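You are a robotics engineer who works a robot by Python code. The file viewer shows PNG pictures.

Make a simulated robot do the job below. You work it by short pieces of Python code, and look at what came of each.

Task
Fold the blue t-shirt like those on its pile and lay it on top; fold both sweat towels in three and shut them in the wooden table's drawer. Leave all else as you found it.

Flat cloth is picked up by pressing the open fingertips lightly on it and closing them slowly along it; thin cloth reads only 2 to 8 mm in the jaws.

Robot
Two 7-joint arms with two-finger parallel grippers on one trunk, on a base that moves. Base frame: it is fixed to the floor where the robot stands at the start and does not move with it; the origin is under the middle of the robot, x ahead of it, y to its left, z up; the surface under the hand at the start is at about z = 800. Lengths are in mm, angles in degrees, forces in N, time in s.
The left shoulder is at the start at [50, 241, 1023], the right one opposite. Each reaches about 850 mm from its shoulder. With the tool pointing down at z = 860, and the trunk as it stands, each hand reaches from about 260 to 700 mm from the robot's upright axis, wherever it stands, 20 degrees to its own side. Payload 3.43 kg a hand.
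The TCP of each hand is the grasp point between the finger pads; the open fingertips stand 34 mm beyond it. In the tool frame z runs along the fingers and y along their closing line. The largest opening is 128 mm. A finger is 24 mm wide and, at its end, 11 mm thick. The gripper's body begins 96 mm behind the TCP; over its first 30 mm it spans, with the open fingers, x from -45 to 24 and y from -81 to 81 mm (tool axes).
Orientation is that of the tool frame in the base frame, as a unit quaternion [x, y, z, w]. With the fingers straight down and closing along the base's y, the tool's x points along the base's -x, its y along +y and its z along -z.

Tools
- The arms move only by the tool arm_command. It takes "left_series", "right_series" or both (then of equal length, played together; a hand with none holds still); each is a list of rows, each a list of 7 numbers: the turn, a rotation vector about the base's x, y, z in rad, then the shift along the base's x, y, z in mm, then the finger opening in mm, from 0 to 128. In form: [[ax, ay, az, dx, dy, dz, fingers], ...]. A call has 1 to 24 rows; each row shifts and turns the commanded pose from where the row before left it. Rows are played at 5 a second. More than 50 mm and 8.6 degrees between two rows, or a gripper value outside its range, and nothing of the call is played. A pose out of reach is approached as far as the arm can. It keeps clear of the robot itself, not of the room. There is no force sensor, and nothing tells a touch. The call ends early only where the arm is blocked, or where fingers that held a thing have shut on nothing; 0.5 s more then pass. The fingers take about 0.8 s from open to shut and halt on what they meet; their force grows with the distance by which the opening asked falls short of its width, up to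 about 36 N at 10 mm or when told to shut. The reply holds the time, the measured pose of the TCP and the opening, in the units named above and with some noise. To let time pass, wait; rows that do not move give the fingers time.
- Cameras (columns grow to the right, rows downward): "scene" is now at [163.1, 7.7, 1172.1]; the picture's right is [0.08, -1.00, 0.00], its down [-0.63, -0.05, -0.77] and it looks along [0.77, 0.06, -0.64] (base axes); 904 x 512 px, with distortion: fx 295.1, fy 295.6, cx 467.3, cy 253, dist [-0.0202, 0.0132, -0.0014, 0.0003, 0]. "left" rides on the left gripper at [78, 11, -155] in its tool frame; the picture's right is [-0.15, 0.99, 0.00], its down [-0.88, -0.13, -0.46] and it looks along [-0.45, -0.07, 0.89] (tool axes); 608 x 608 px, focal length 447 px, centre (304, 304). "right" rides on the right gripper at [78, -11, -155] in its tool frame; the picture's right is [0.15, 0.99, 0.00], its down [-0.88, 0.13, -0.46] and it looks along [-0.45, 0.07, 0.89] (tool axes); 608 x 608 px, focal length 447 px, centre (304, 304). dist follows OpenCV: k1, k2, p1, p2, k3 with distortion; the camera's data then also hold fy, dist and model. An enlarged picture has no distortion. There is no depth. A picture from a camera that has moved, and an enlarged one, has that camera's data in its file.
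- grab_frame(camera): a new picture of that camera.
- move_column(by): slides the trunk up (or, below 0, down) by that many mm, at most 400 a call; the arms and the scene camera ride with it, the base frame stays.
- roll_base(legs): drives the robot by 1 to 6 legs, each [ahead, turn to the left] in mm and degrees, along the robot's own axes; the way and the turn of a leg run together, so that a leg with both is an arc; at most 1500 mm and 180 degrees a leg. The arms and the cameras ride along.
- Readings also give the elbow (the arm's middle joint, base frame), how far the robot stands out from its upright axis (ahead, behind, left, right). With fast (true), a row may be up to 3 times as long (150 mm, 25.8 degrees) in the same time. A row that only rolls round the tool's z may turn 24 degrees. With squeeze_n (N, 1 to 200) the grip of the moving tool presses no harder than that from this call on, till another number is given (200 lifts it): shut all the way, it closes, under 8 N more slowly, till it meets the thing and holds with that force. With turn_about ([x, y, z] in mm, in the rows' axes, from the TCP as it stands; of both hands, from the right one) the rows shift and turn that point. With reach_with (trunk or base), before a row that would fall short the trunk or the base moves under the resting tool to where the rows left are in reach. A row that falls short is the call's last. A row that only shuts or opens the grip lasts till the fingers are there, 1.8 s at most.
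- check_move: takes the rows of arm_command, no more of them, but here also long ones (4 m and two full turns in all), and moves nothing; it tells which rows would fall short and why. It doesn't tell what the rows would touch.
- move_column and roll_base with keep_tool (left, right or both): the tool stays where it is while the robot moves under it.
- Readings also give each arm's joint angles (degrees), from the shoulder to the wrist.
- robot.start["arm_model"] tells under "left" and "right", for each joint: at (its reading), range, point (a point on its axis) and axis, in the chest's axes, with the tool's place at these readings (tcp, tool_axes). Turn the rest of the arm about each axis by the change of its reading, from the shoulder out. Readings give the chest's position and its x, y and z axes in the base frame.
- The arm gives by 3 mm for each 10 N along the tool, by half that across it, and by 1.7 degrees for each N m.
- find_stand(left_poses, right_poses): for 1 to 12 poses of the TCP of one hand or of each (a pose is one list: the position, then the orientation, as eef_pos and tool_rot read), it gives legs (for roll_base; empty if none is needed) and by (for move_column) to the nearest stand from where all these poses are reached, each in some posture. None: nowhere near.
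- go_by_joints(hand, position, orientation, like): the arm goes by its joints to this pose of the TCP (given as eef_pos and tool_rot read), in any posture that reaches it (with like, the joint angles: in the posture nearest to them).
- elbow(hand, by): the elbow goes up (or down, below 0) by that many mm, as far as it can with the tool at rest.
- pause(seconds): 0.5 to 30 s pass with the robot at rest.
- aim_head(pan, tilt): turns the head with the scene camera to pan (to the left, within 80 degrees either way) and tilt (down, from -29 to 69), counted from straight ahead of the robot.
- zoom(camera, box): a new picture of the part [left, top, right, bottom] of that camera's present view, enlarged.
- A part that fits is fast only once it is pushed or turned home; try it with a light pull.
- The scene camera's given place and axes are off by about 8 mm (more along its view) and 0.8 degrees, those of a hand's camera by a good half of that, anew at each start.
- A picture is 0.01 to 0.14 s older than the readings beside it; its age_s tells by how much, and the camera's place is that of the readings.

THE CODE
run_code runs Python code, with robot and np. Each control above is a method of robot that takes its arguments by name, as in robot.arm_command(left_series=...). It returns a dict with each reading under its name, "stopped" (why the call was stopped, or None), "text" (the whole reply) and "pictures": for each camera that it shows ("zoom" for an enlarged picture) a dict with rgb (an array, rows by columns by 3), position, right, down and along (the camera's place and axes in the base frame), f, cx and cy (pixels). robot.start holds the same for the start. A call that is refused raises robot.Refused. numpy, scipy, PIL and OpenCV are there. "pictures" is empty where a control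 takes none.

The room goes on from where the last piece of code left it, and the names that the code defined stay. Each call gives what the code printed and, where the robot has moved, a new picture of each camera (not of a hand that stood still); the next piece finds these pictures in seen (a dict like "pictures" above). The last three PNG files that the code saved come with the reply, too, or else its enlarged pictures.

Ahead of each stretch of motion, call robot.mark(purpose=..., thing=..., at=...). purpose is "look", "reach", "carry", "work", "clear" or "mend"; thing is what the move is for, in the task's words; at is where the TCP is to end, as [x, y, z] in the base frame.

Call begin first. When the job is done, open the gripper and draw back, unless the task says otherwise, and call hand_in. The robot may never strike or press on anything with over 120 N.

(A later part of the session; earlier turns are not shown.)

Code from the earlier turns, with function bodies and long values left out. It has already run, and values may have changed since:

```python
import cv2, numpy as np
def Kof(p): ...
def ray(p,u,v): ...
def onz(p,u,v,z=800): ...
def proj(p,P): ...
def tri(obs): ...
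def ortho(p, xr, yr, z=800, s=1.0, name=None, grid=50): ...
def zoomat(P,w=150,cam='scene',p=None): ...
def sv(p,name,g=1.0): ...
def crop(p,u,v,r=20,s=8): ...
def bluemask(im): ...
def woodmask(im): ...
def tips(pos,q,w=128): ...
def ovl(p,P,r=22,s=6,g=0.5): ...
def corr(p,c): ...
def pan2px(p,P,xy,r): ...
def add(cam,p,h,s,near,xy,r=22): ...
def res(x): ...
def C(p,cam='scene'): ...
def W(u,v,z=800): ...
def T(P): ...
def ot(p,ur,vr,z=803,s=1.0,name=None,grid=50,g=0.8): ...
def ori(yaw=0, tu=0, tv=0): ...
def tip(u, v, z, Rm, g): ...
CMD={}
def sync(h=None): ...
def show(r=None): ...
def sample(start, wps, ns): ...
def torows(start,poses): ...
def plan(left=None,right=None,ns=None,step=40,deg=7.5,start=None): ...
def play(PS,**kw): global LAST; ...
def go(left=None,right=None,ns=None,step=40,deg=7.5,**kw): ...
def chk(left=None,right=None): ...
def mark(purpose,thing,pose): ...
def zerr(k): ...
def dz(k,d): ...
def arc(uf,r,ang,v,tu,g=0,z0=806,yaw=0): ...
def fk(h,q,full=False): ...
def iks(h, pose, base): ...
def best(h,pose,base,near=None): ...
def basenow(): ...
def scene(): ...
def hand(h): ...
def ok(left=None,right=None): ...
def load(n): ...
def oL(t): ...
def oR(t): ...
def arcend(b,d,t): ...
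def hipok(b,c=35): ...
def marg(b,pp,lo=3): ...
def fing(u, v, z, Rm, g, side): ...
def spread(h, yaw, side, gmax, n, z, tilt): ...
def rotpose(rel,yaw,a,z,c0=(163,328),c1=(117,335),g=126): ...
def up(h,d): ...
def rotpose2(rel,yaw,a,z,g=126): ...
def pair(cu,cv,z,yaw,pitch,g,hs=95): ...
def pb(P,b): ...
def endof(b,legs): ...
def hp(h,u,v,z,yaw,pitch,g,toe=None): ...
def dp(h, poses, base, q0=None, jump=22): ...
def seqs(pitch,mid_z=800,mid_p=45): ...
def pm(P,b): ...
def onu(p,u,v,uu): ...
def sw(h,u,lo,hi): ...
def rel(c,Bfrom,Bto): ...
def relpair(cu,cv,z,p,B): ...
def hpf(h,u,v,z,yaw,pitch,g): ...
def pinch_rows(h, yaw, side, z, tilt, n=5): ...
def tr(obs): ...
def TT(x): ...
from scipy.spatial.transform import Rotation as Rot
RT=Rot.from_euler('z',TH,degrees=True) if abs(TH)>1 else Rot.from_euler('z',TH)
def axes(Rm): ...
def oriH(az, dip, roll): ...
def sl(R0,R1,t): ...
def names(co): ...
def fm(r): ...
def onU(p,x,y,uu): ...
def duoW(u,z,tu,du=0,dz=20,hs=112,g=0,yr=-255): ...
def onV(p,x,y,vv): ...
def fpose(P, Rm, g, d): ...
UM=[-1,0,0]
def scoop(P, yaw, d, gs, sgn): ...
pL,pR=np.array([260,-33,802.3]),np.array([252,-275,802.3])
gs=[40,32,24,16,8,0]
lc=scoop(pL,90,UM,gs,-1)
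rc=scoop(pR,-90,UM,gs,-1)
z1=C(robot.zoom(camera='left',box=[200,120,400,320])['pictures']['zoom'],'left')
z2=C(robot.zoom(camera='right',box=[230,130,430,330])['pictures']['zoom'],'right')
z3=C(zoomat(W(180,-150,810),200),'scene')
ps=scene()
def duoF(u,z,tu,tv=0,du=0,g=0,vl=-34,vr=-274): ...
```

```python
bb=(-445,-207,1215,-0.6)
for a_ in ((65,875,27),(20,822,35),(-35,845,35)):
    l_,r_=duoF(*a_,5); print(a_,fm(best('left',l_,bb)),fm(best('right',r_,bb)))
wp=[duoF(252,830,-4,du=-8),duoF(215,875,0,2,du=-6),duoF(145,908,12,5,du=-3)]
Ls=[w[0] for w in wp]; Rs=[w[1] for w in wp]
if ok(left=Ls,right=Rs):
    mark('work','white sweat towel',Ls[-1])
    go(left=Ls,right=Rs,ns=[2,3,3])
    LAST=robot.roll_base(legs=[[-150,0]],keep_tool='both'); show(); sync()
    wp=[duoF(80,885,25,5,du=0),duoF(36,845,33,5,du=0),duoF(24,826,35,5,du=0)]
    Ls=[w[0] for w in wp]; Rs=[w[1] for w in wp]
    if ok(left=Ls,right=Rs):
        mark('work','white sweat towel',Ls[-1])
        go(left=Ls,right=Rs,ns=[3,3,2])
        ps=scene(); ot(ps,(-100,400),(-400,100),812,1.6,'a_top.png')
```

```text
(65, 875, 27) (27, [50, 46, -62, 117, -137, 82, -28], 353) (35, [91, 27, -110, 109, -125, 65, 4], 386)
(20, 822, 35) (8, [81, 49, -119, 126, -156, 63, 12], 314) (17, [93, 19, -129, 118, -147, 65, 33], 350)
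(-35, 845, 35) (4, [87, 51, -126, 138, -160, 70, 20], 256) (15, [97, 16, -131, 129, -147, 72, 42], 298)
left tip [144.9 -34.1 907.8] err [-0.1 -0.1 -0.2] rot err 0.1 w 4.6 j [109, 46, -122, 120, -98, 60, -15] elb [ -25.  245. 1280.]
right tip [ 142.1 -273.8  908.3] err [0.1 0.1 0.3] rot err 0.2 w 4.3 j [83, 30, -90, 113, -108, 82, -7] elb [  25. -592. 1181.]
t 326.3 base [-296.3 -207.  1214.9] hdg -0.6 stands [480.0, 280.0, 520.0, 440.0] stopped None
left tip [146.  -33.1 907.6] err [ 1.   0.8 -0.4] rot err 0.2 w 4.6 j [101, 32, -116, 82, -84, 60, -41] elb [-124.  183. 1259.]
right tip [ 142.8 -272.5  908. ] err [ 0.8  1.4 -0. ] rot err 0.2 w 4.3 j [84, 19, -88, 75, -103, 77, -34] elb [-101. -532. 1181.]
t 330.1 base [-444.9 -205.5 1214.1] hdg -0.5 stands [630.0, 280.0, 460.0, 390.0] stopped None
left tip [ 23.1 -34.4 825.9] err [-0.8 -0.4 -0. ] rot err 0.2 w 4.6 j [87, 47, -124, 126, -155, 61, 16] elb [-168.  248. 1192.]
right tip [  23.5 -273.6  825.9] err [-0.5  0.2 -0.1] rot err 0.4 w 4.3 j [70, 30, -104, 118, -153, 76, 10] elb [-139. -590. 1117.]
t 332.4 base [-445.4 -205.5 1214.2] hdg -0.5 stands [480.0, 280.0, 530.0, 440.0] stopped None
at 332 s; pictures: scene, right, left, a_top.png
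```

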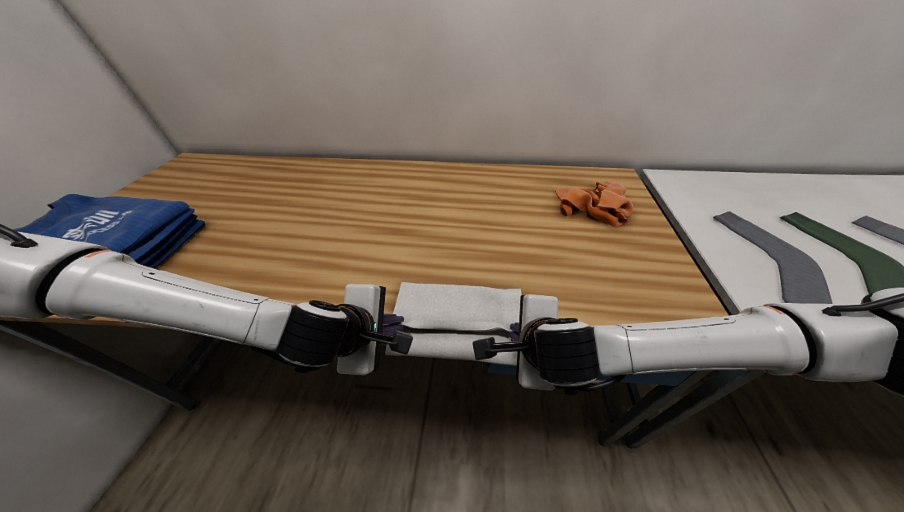

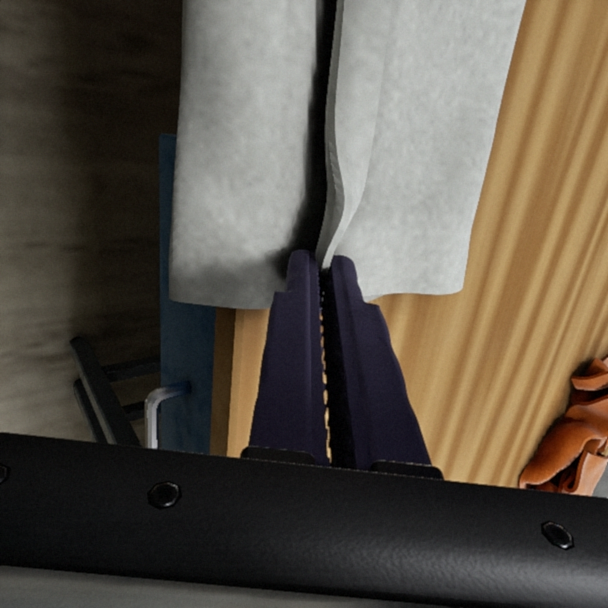

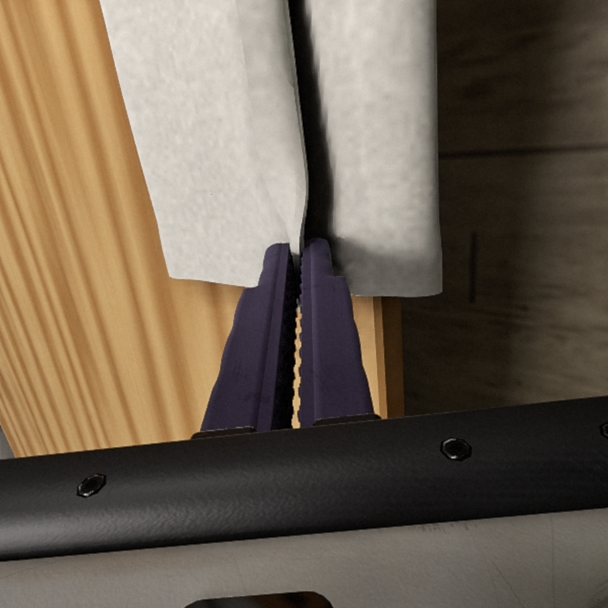

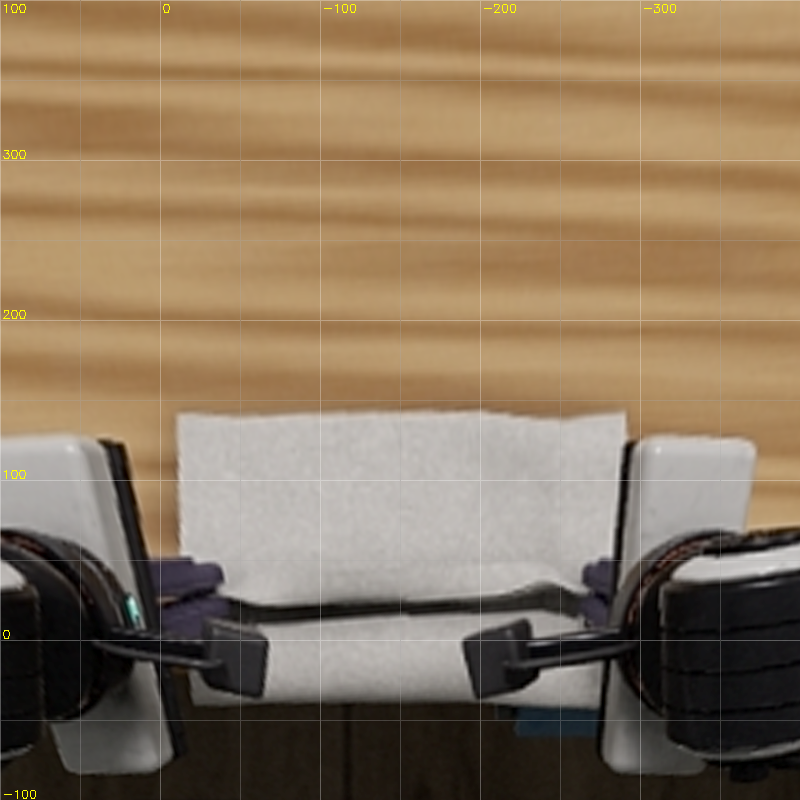

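```python
oL2,oR2=ori(90,33,-5),ori(-90,33,5)
aL,aR=np.array([8,-35,821.]),np.array([8,-274,821.])
Ls=[fpose(aL,oL2,0,UM)]; Rs=[fpose(aR,oR2,0,UM)]
oL3,oR3=ori(90,28,-3),ori(-90,28,3)
Lo=[fpose(aL,oL2,22,UM),fpose(aL+[-22,0,1],oL2,26,UM),fpose(aL+[-48,0,22],oL3,30,UM),tip(-15,-35,900,ori(90,15,0),30)]
Ro=[fpose(aR,oR2,22,UM),fpose(aR+[-22,0,1],oR2,26,UM),fpose(aR+[-48,0,22],oR3,30,UM),tip(-15,-274,900,ori(-90,15,0),30)]
if ok(left=Ls+Lo,right=Rs+Ro):
    mark('work','white sweat towel',Ls[-1])
    go(left=Ls,right=Rs,ns=[2])
    mark('clear','white sweat towel',Lo[-1])
    go(left=Lo,right=Ro,ns=[3,2,2,3])
    ps=scene(); ot(ps,(-100,400),(-400,100),812,1.6,'a_top.png')
```

```text
left tip [  9.3 -35.1 822. ] err [-0.5 -0.1 -0.2] rot err 0.3 w 4.6 j [87, 47, -124, 127, -154, 62, 16] elb [-171.  250. 1190.]
right tip [   9.7 -274.6  821.9] err [-0.1 -0.5 -0.3] rot err 0.3 w 4.3 j [70, 30, -104, 119, -151, 78, 10] elb [-140. -589. 1115.]
t 333.2 base [-445.4 -205.5 1214.2] hdg -0.5 stands [470.0, 280.0, 530.0, 440.0] stopped None
left tip [-15.1 -35.5 900.2] err [ 0.  -0.5  0.3] rot err 0.3 w 29.4 j [104, 44, -117, 124, -107, 68, -6] elb [-162.  238. 1261.]
right tip [ -15.5 -274.2  901.1] err [-0.5 -0.2  1.1] rot err 0.0 w 30.4 j [81, 27, -90, 115, -114, 89, -2] elb [-117. -573. 1168.]
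t 335.8 base [-445.4 -205.4 1213.2] hdg -0.5 stands [460.0, 280.0, 510.0, 420.0] stopped None
at 336 s; pictures: scene, right, left, a_top.png
```

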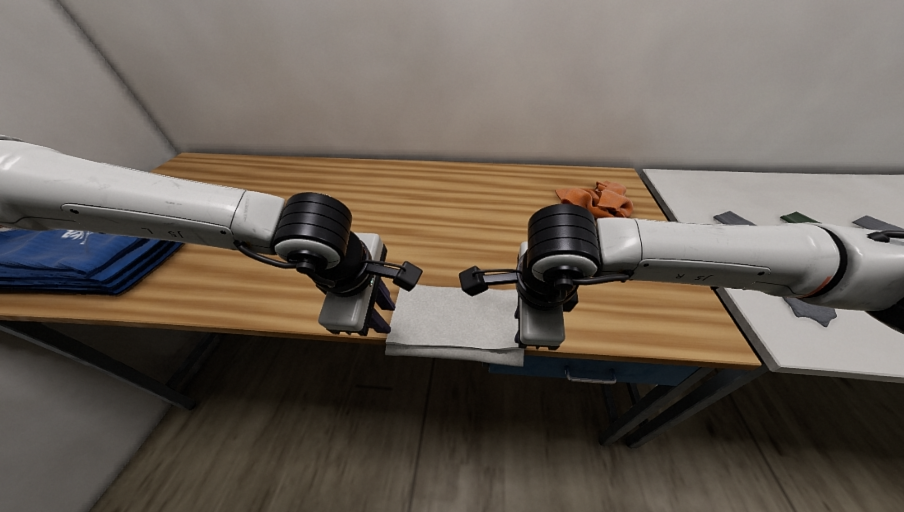

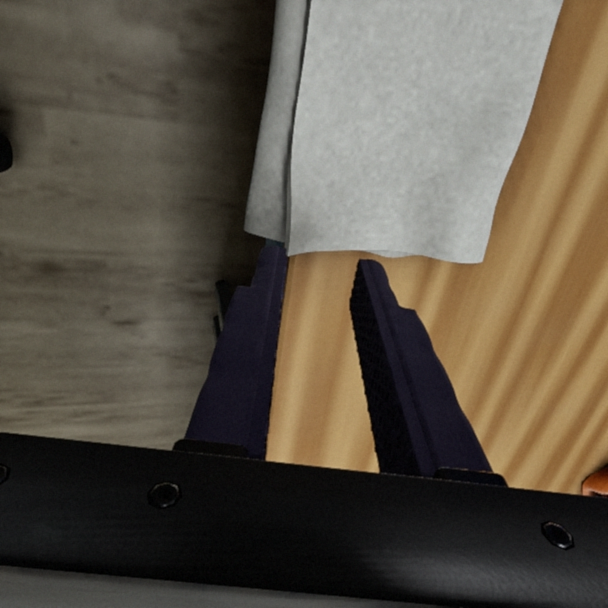

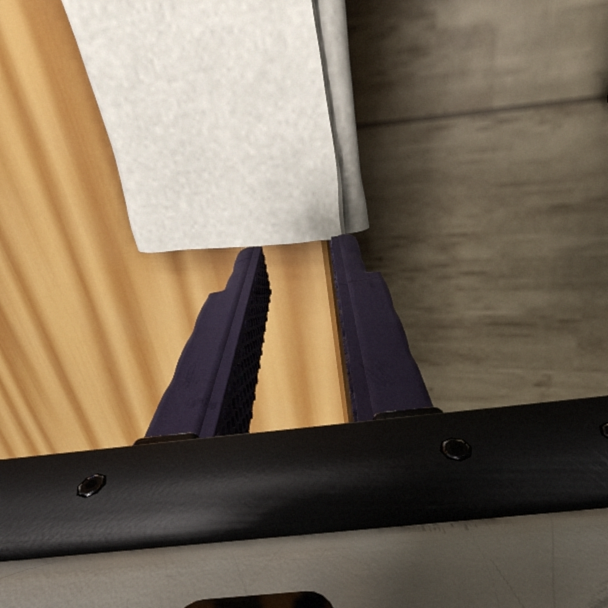

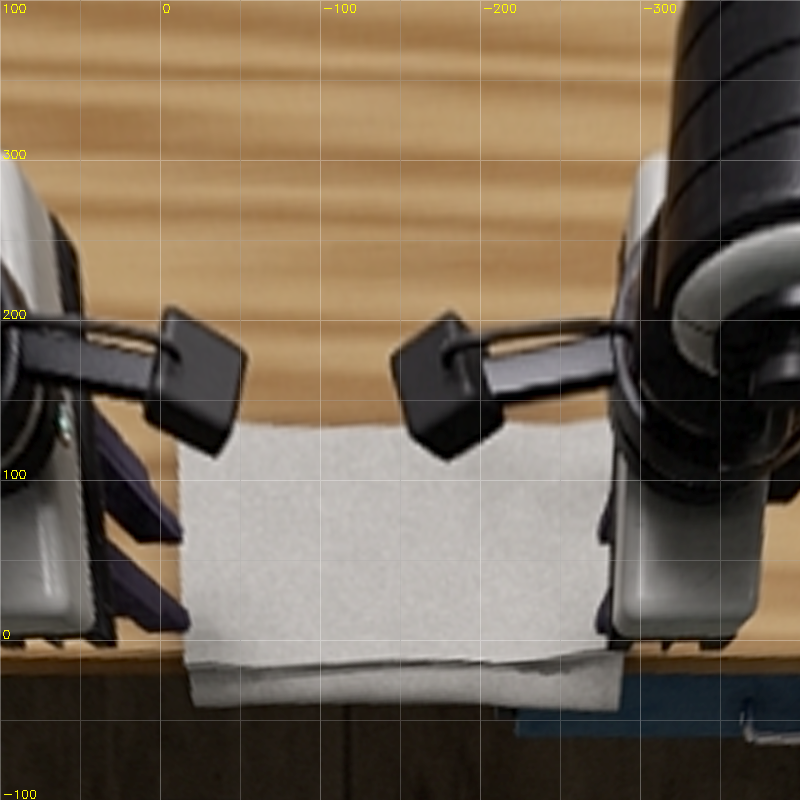

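```python
zo1=C(zoomat(W(510,-550,820),150),'scene'); sv(zo1,'a_z1.png',0.75)
print(T(zo1['position']),zo1['f'])
zl=C(zoomat(W(0,-560,550),320),'scene'); sv(zl,'a_z2.png',0.5)
pr=hand('right'); pl=hand('left')
ot(zo1,(350,700),(-750,-380),803,2.4,'a_top.png')
```

```text
[-291.6 -202.9 1350.9] 1763.9
at 336 s; pictures: a_z1.png, a_z2.png, a_top.png
```

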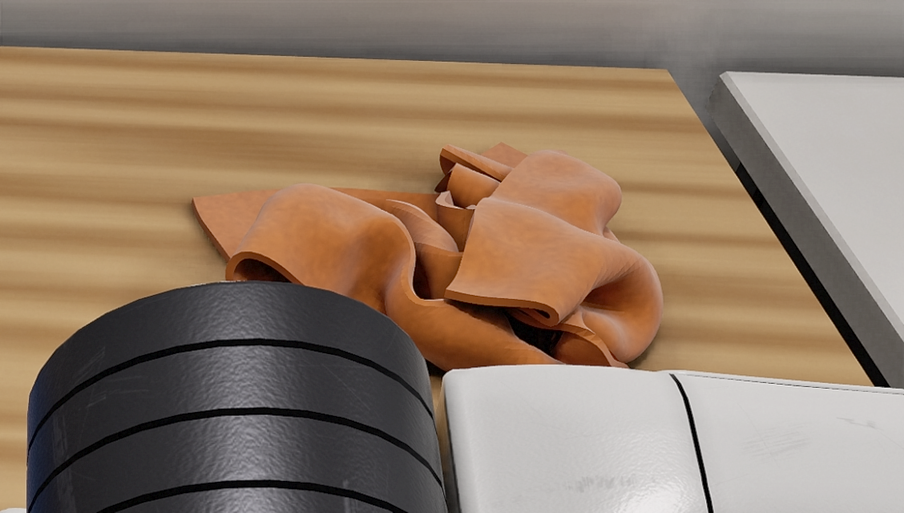

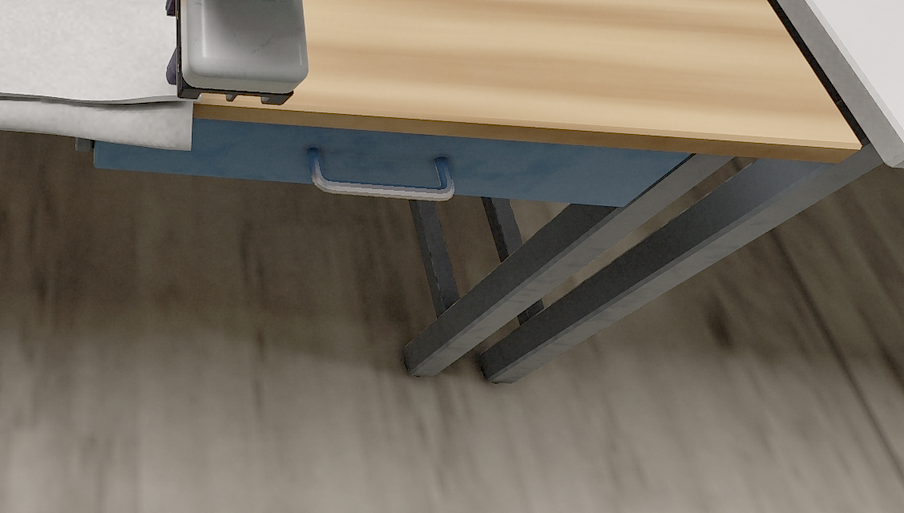

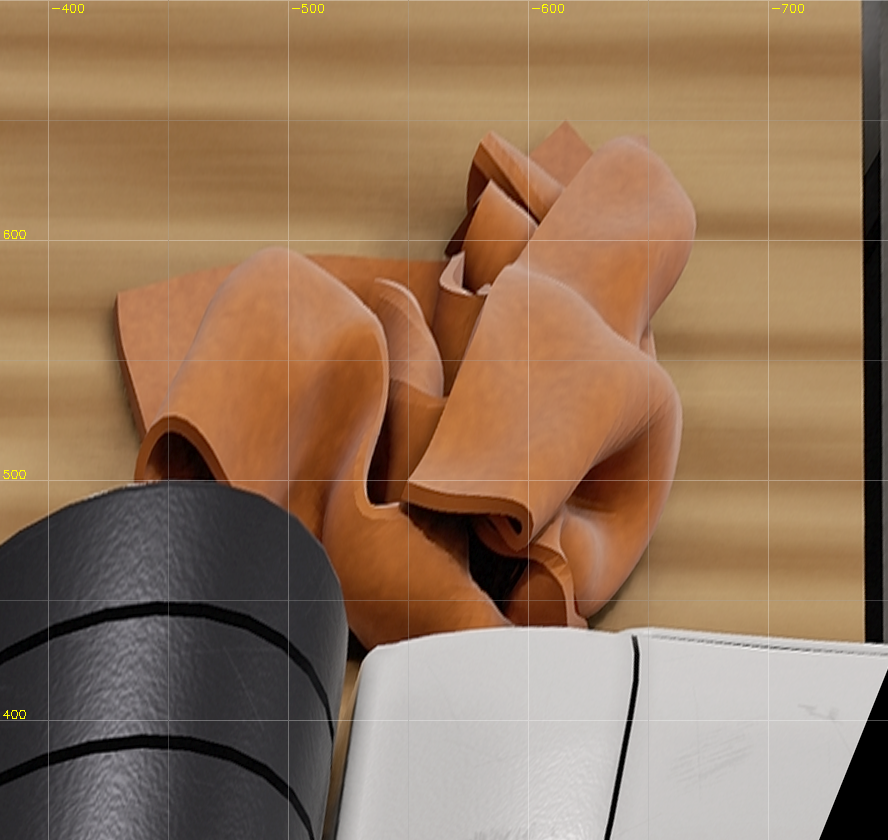

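```python
print(hipok((-190,-207,1215,-0.5)))
robot.mark(purpose='reach',thing='orange sweat towel',at=W(240,-274,900).tolist())
LAST=robot.roll_base(legs=[[250,0]]); sync(); show()
robot.aim_head(pan=-22,tilt=42)
zo2=C(zoomat(W(510,-550,820),140),'scene'); sv(zo2,'a_z1.png',0.75)
print(T(zo2['position']),zo2['f'])
```

```text
True
left tip [232.4 -36.2 899.9] err [0. 0. 0.] rot err 0.0 w 29.4 j [104, 44, -117, 124, -107, 68, -6] elb [  84.  236. 1261.]
right tip [ 233.3 -274.9  900.4] err [0. 0. 0.] rot err 0.0 w 30.4 j [81, 27, -90, 115, -114, 89, -2] elb [ 132. -574. 1168.]
t 337.9 base [-197.  -207.4 1213.3] hdg -0.3 stands [460.0, 280.0, 510.0, 420.0] stopped None
[ -48.  -243.9 1355.3] 1902.2
at 339 s; pictures: scene, right, left, a_z1.png
```

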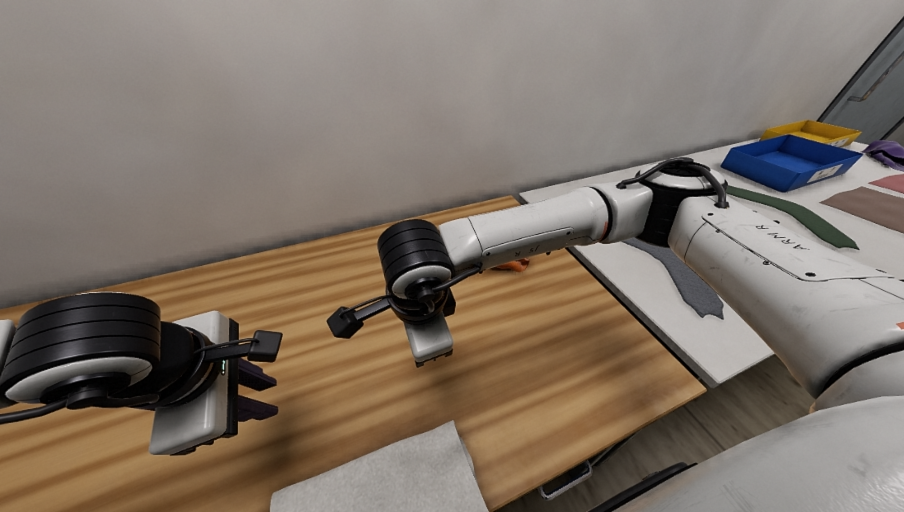

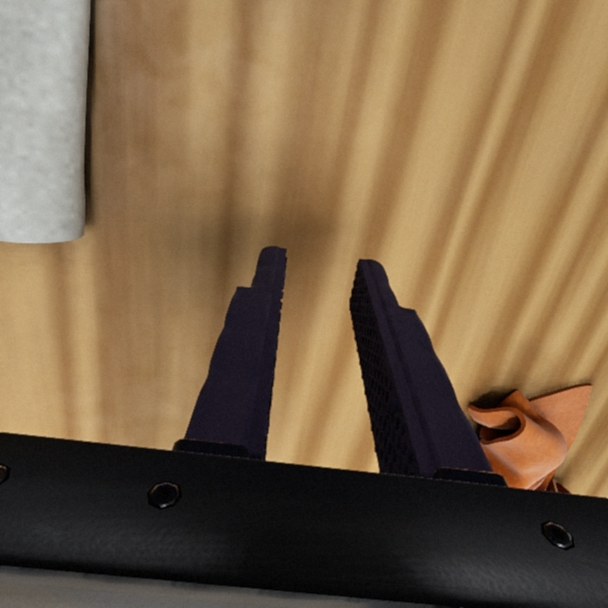

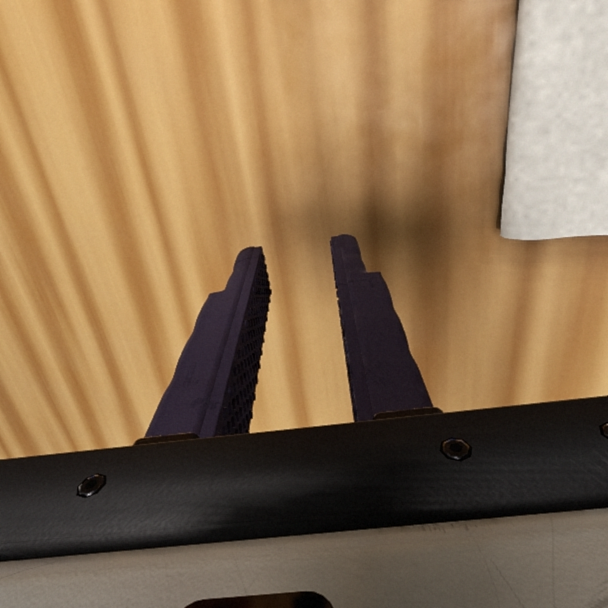

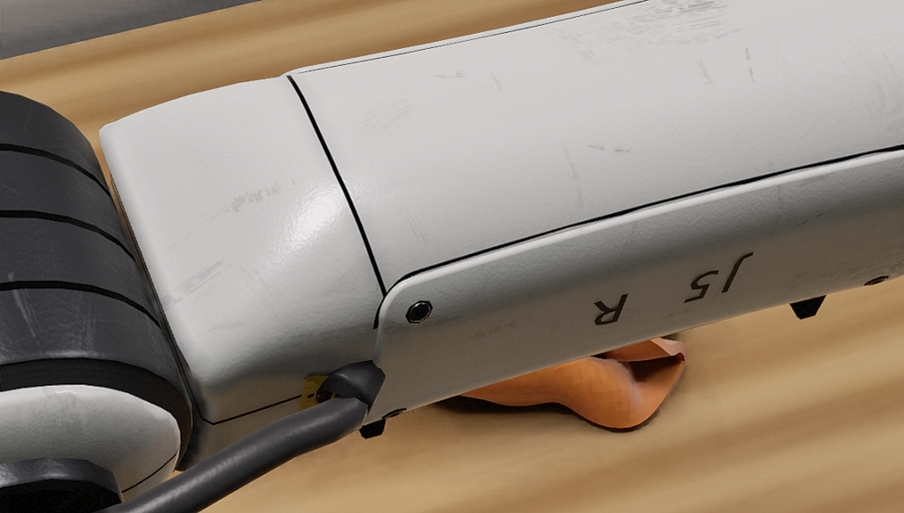

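```python
zr=C(robot.zoom(camera='right',box=[448,350,608,510])['pictures']['zoom'],'right'); sv(zr,'a_z1.png',0.7)
b=basenow()
for zt in (1213,1120):
  bb=(b[0],b[1],zt,b[3])
  for yaw in (-180,-215):
    for tu,tv in ((45,0),(35,-25),(40,-28),(50,0)):
      print(zt,yaw,tu,tv,fm(best('right',tip(562,-440,803,ori(yaw,tu,tv),40),bb)))
```

```text
1213 -180 45 0 (33, [77, 23, -112, 53, -131, 28, 67], 564)
1213 -180 35 -25 (11, [74, -7, -133, 13, -100, 47, 45], 611)
1213 -180 40 -28 (22, [70, -1, -104, 25, -141, 53, 56], 605)
1213 -180 50 0 (16, [81, 22, -125, 56, -148, 25, 94], 556)
1213 -215 45 0 (33, [77, 23, -112, 53, -131, 28, 102], 564)
1213 -215 35 -25 (11, [74, -7, -133, 13, -100, 47, 80], 611)
1213 -215 40 -28 (22, [70, -1, -104, 25, -141, 53, 91], 605)
1213 -215 50 0 (16, [81, 22, -125, 56, -148, 25, 129], 556)
1120 -180 45 0 (38, [85, 30, -107, 66, -126, 39, 60], 535)
1120 -180 35 -25 (31, [82, 8, -101, 41, -130, 65, 49], 585)
1120 -180 40 -28 (31, [85, 8, -113, 47, -130, 63, 60], 575)
1120 -180 50 0 (27, [89, 30, -117, 70, -137, 34, 78], 524)
1120 -215 45 0 (38, [85, 30, -107, 66, -126, 39, 95], 535)
1120 -215 35 -25 (31, [82, 8, -101, 41, -130, 65, 84], 585)
1120 -215 40 -28 (31, [85, 8, -113, 47, -130, 63, 95], 575)
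1120 -215 50 0 (27, [89, 30, -117, 70, -137, 34, 113], 524)
at 339 s; pictures: a_z1.png
```

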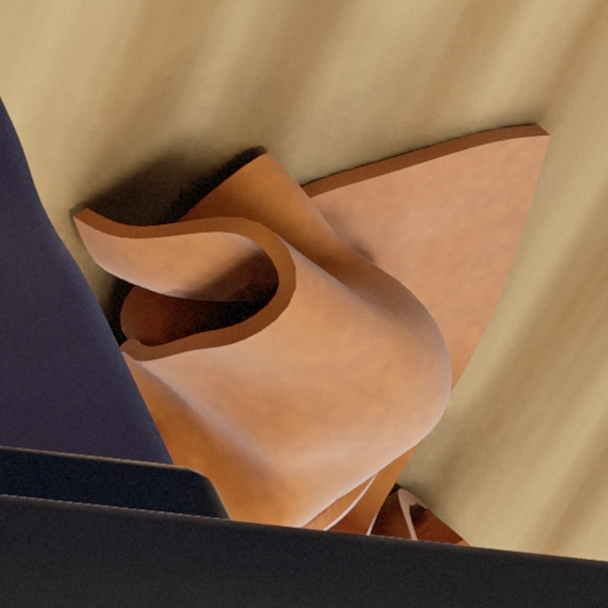

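```python
r=tri([(zr,549,134),(zo1,193,198)]); print(T(r[0]),r[1])
print(T(onz(zr,549,134,804)),T(onz(zr,305,194,804)),T(onz(zr,470,360,804)))
def oriD(d,tilt,extra=0):
    # closing along horizontal d (table frame), fingers tilted toward t = d turned by +90 deg, camera on the -t side
    d=np.array([d[0],d[1],0.]); d/=np.linalg.norm(d); t=np.array([-d[1],d[0],0.])
    a=np.radians(tilt)
    z=np.sin(a)*t+np.array([0,0,-np.cos(a)]); x=-np.cos(a)*t+np.array([0,0,-np.sin(a)]); y=np.cross(z,x)
    return RT*Rot.from_rotvec(t*np.radians(extra))*Rot.from_matrix(np.c_[x,y,z])
dd=np.array([-0.58,-0.82,0]); 
print(axes(oriD(dd,38)))
bb=(b[0]+35,b[1],1213,b[3])
for tl in (32,38,42):
    print(tl,fm(best('right',tip(572,-445,807,oriD(dd,tl),52),bb)),fm(best('right',tip(560,-436,860,oriD(dd,tl),52),bb)))
print(hipok(bb))
```

```text
[ 572.4 -427.7  806.9] [0.8 0.8]
[ 578.3 -430.8  804. ] [ 505.3 -445.9  804. ] [ 595.6 -513.7  804. ]
[[-0.6  0.5 -0.6]
 [ 0.6  0.8  0. ]
 [ 0.5 -0.4 -0.8]]
32 (26, [80, 3, -121, 28, -100, 53, -105], 602) (36, [78, 13, -91, 45, -128, 70, -103], 578)
38 (31, [74, 8, -100, 37, -131, 59, -96], 591) (36, [82, 13, -106, 52, -126, 66, -91], 566)
42 (31, [76, 8, -109, 41, -131, 58, -88], 586) (35, [84, 13, -112, 55, -128, 65, -84], 560)
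True
at 339 s; pictures: none, as the robot has not moved
```

```python
dd=np.array([-0.55,-0.835,0]); dd/=np.linalg.norm(dd); tt=np.array([-dd[1],dd[0],0])
ap=np.array([575,-429,0.])
cen=ap+dd*14+tt*8
Rh=oriD(dd,40)
HV=tip(*(cen+[0,0,850]-tt*15),Rh,52)
mark('reach','orange sweat towel',HV)
LAST=robot.roll_base(legs=[[36,0]]); sync(); show()
m1=tip(430,-345,900,sl(CMD['right'][1],Rh,0.55),45)
if ok(right=[m1,HV]):
    go(right=[m1,HV])
    pr=hand('right'); ot(pr,(480,640),(-540,-380),804,4,'a_topr.png',grid=20)
```

```text
left tip [266.7 -36.4 900.3] err [0. 0. 0.] rot err 0.0 w 29.4 j [104, 44, -117, 124, -107, 68, -6] elb [ 120.  236. 1261.]
right tip [ 267.5 -275.1  900.7] err [0. 0. 0.] rot err 0.0 w 30.4 j [81, 27, -90, 115, -114, 89, -2] elb [ 167. -575. 1168.]
t 340.5 base [-162.9 -207.6 1213.3] hdg -0.3 stands [460.0, 280.0, 510.0, 420.0] stopped None
left tip [267.2 -36.4 900.2] err [ 0.5 -0.  -0.1] rot err 0.0 w 29.4 j [104, 44, -117, 124, -107, 68, -6] elb [ 120.  236. 1261.]
right tip [ 562.  -437.   849.8] err [ 0.4 -0.1 -0.2] rot err 0.2 w 50.2 j [82, 13, -110, 53, -127, 63, -88] elb [ 188. -504. 1165.]
t 343.0 base [-162.3 -207.7 1213.3] hdg -0.3 stands [750.0, 280.0, 510.0, 370.0] stopped None
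at 343 s; pictures: scene, right, left, a_topr.png
```

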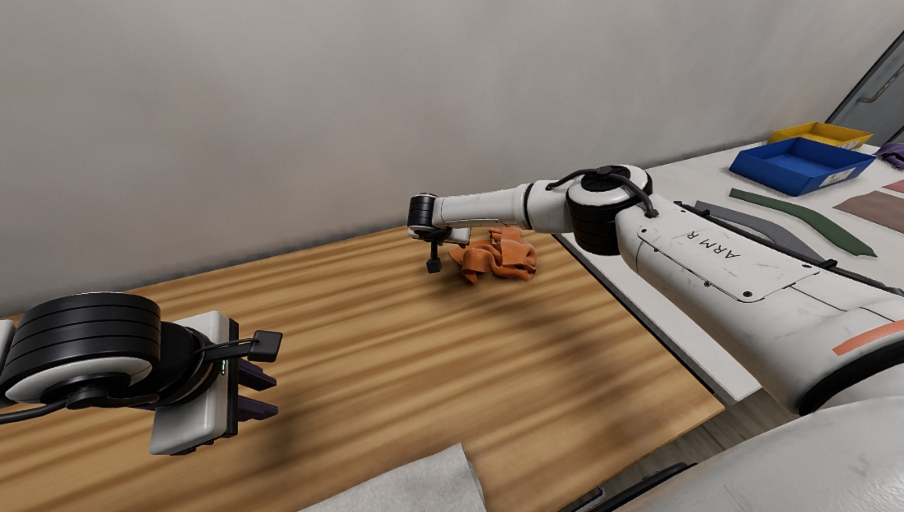

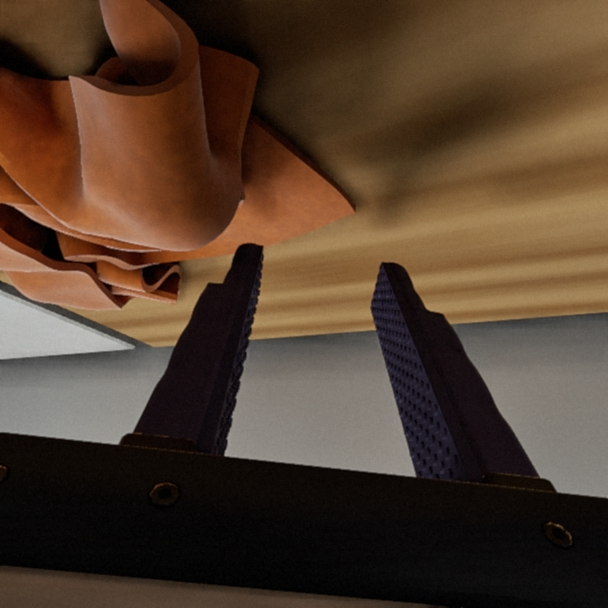

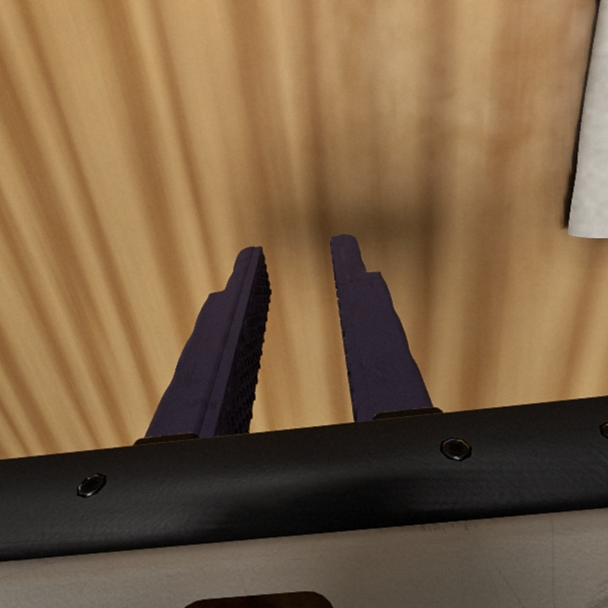

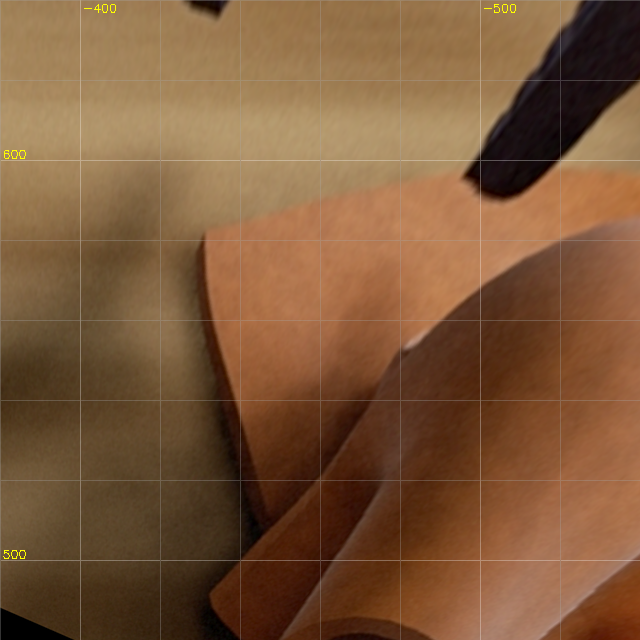

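```python
ap=np.array([577,-430,0.])
Pin=ap+dd*36+tt*8+[0,0,808.5]
def scoopD(P,gs,tilt=40):
    return [fpose(P,oriD(dd,tilt,-min(4.0,np.degrees(np.arctan(2.8/max(g,1))))),g,dd) for g in gs]
h0=scoopD(Pin+[0,0,14]-tt*3,[50])[0]; s0=scoopD(Pin,[50])[0]
if ok(right=[h0,s0]):
    mark('reach','orange sweat towel',s0)
    go(right=[h0,s0],ns=[2,3])
```

```text
left tip [266.9 -36.2 900.5] err [0.2 0.1 0.1] rot err 0.2 w 29.4 j [104, 44, -117, 124, -107, 68, -6] elb [ 120.  236. 1261.]
right tip [ 577.8 -443.8  809.6] err [ 0.2 -0.   2.4] rot err 0.3 w 50.2 j [75, 3, -110, 31, -124, 57, -98] elb [ 185. -450. 1129.]
t 344.2 base [-162.9 -207.4 1213.4] hdg -0.3 stands [770.0, 280.0, 510.0, 310.0] stopped None
at 344 s; pictures: scene, right
```

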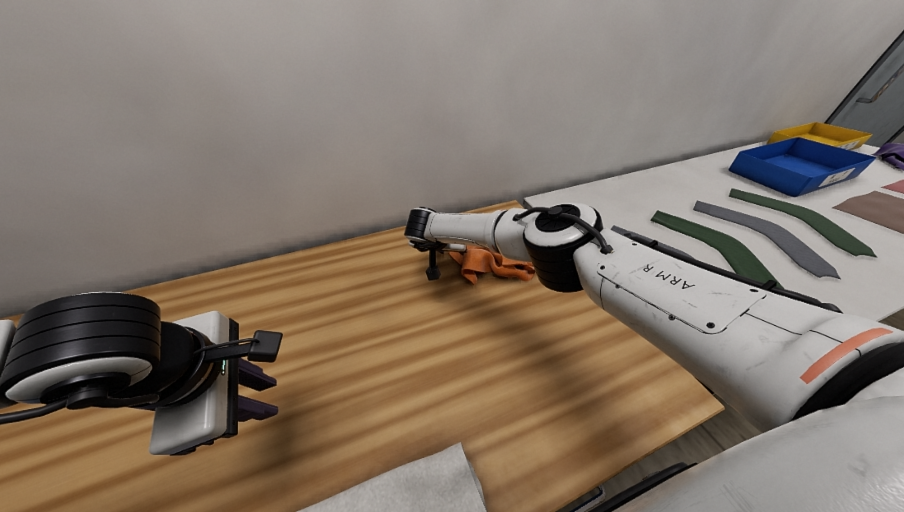

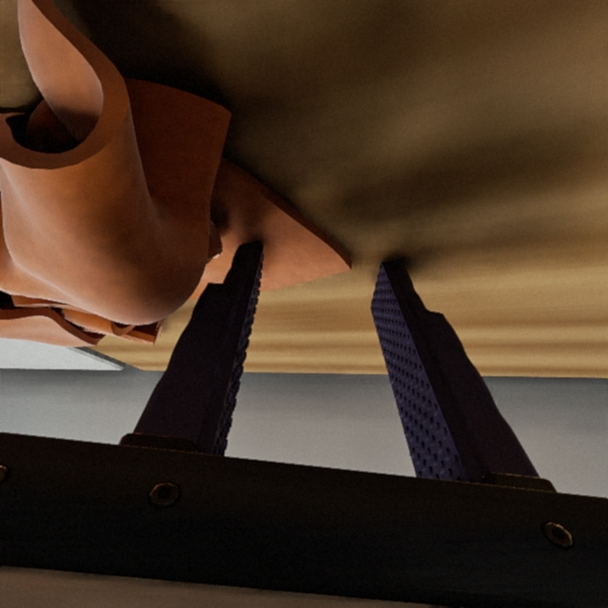

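```python
pr=hand('right')
z1=C(robot.zoom(camera='right',box=[220,160,420,360])['pictures']['zoom'],'right'); sv(z1,'a_z1.png',0.6)
for zz in (801,805):
    a_=T(onz(pr,351,267,zz)); print(a_,np.dot(a_-ap,dd),np.dot(a_-ap,tt))
for px,zz in (((255,243),804),((392,262),800.5)):
    a_=T(onz(pr,*px,zz)); print(a_,np.dot(a_-ap,dd),np.dot(a_-ap,tt))
```

```text
[ 587.  -434.2  801. ] -2.0305524754798316 10.664668569022751
[ 580.4 -431.1  805. ] -0.9865953806708435 3.4515611981040726
[ 554.2 -465.   804. ] 41.75060643582951 0.22945592524772015
[ 587.3 -415.1  800.5] -18.104790094692678 0.34899626574271925
at 344 s; pictures: a_z1.png
```

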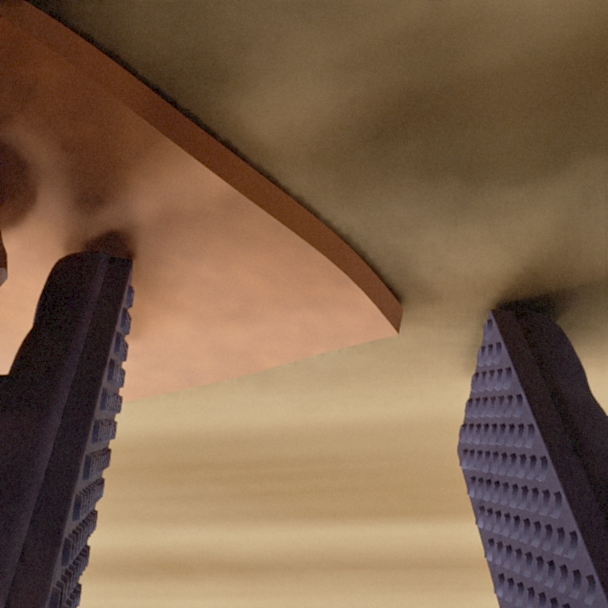

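```python
rc=scoopD(Pin+[0,0,0.6],[42,34,26,18,10,0])
mark('reach','orange sweat towel',rc[-1])
play({'right':rc+[rc[-1]]}); show()
z1=C(robot.zoom(camera='right',box=[220,160,420,360])['pictures']['zoom'],'right'); sv(z1,'a_z1.png',0.6)
```

```text
left tip [267.  -36.2 900.2] err [ 0.4  0.1 -0.1] rot err 0.0 w 29.4 j [104, 44, -117, 124, -107, 68, -6] elb [ 120.  236. 1261.]
right tip [ 566.7 -462.   810.8] err [1.6 0.8 1.8] rot err 0.2 w 4.6 j [77, 9, -111, 41, -126, 59, -94] elb [ 185. -482. 1138.]
t 346.0 base [-162.5 -207.5 1213.3] hdg -0.3 stands [740.0, 280.0, 510.0, 340.0] stopped None
at 346 s; pictures: scene, right, a_z1.png
```

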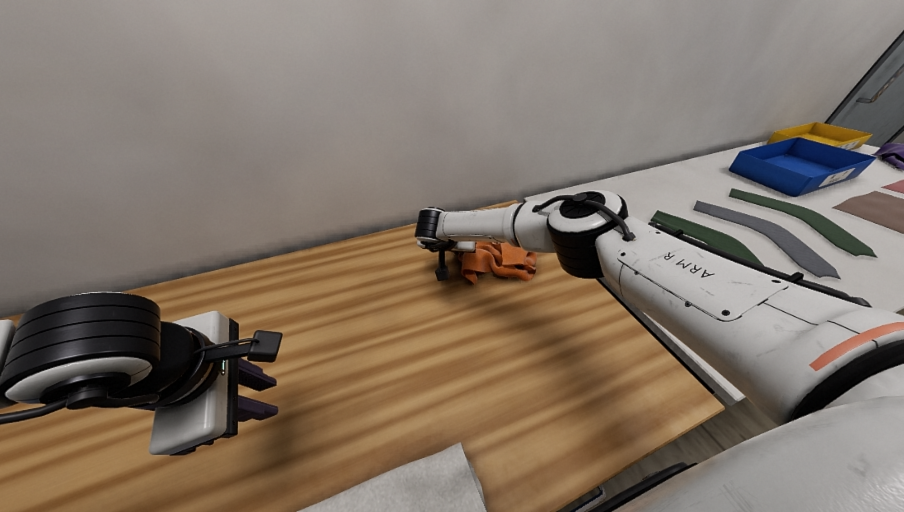

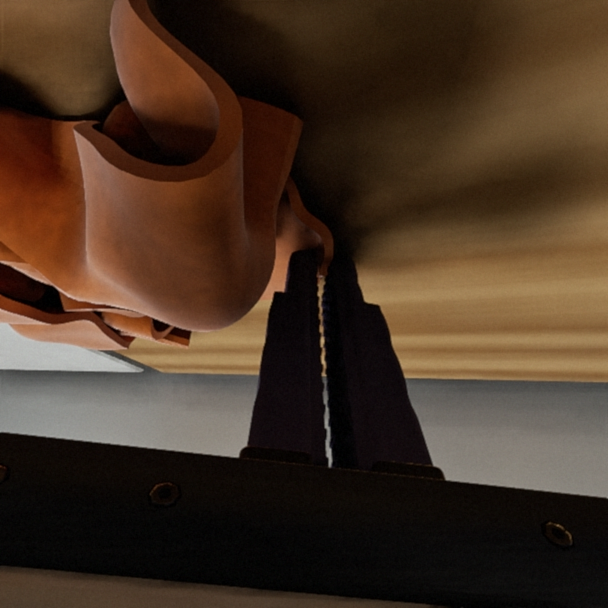

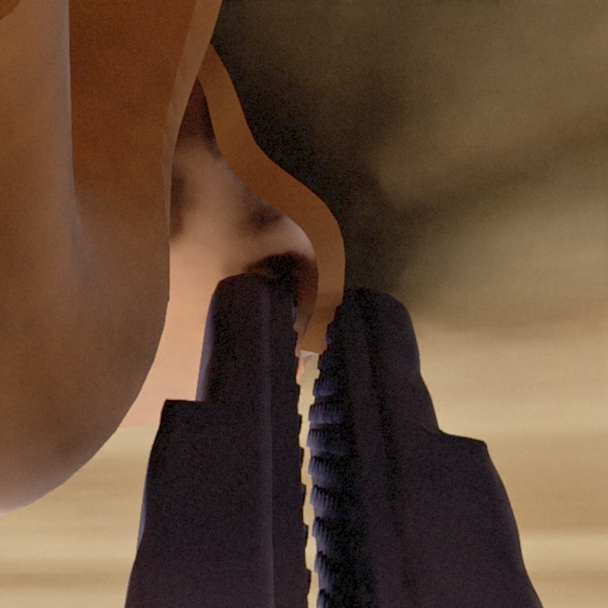

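```python
b=basenow()
Rp_=ori(-90,30,20)
rw=[tip(555,-462,880,oriD(dd,38),0),tip(520,-450,1100,sl(oriD(dd,38),Rp_,0.4),0),tip(470,-340,1370,sl(oriD(dd,38),Rp_,0.8),0),tip(450,-215,1385,Rp_,0),tip(452,-195,1325,Rp_,0)]
RL=oriH(0,35,0); RL0=CMD['left'][1]
lw=[tip(280,-30,920,sl(RL0,RL,0.05),30),tip(320,0,970,sl(RL0,RL,0.3),40),tip(345,10,1040,sl(RL0,RL,0.6),50),tip(345,-20,1080,sl(RL0,RL,0.9),50),tip(340,-50,1095,RL,50)]
for p_,q_ in zip(rw,lw): print(fm(best('right',p_,b)),fm(best('left',q_,b)))
if ok(left=lw,right=rw):
    mark('carry','orange sweat towel',rw[-1])
    go(left=lw,right=rw,ns=[3,6,8,5,4])
    robot.aim_head(pan=-3,tilt=30)
    robot.pause(seconds=1.0)
    ps=scene(); z1=C(zoomat(W(430,-200,1130),330),'scene'); sv(z1,'a_z1.png',0.7)
```

```text
(39, [86, 19, -108, 60, -124, 65, -92], 549) (20, [65, 48, -69, 124, -118, 94, -16], 321)
(40, [112, 30, -105, 68, -91, 75, -86], 529) (18, [47, 50, -40, 126, -123, 97, -9], 313)
(19, [136, 3, -126, 21, -40, 93, -84], 607) (13, [41, 44, -23, 131, -131, 101, 11], 289)
(23, [132, 0, -91, 30, -67, 90, -54], 600) (5, [43, 34, -29, 139, -152, 109, 39], 250)
(30, [127, 7, -90, 50, -72, 82, -43], 570) (4, [60, 38, -50, 140, -151, 110, 66], 247)
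left tip [ 340.3  -50.  1094.7] err [ 0.2  0.1 -0.4] rot err 0.3 w 48.5 j [107, 48, -99, 140, -134, 87, 95] elb [ 103.  250. 1276.]
right tip [ 452.7 -195.2 1324.6] err [ 0.7 -0.3 -0.5] rot err 0.2 w 3.3 j [121, 7, -75, 50, -86, 88, -41] elb [ 150. -467. 1376.]
t 352.7 base [-162.2 -207.6 1213. ] hdg -0.3 stands [630.0, 280.0, 520.0, 330.0] stopped None
at 356 s; pictures: scene, right, left, a_z1.png
```

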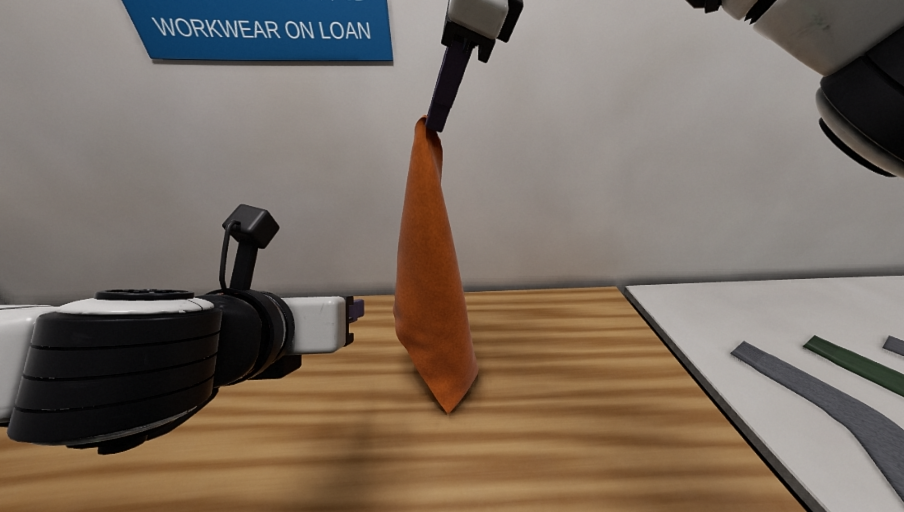

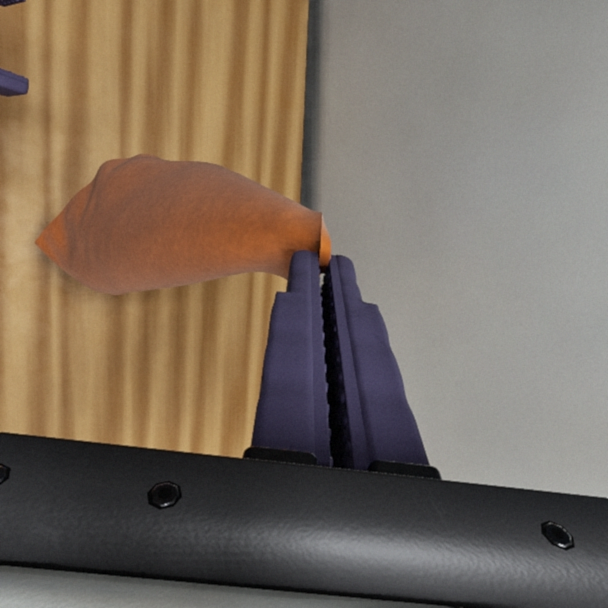

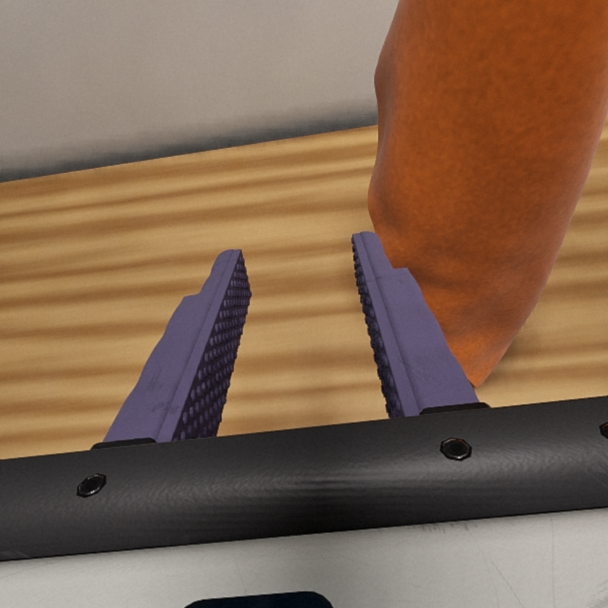

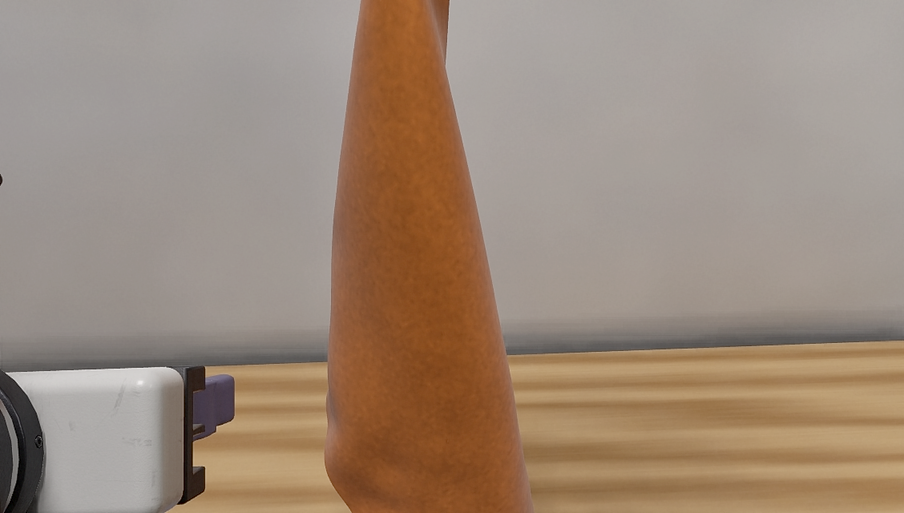

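```python
z1=C(zoomat(W(455,-190,1290),130),'scene'); sv(z1,'a_z1.png',0.6)
z2=C(robot.zoom(camera='right',box=[240,160,400,320])['pictures']['zoom'],'right'); sv(z2,'a_z2.png',0.7)
ps=scene(); pr=hand('right'); pl=hand('left')
r=tri([(ps,448,413),(pr,35,242)]); print(T(r[0]),r[1])
```

```text
[ 354.2 -196.5  803.6] [0.6 0.6]
at 359 s; pictures: a_z1.png, a_z2.png
```

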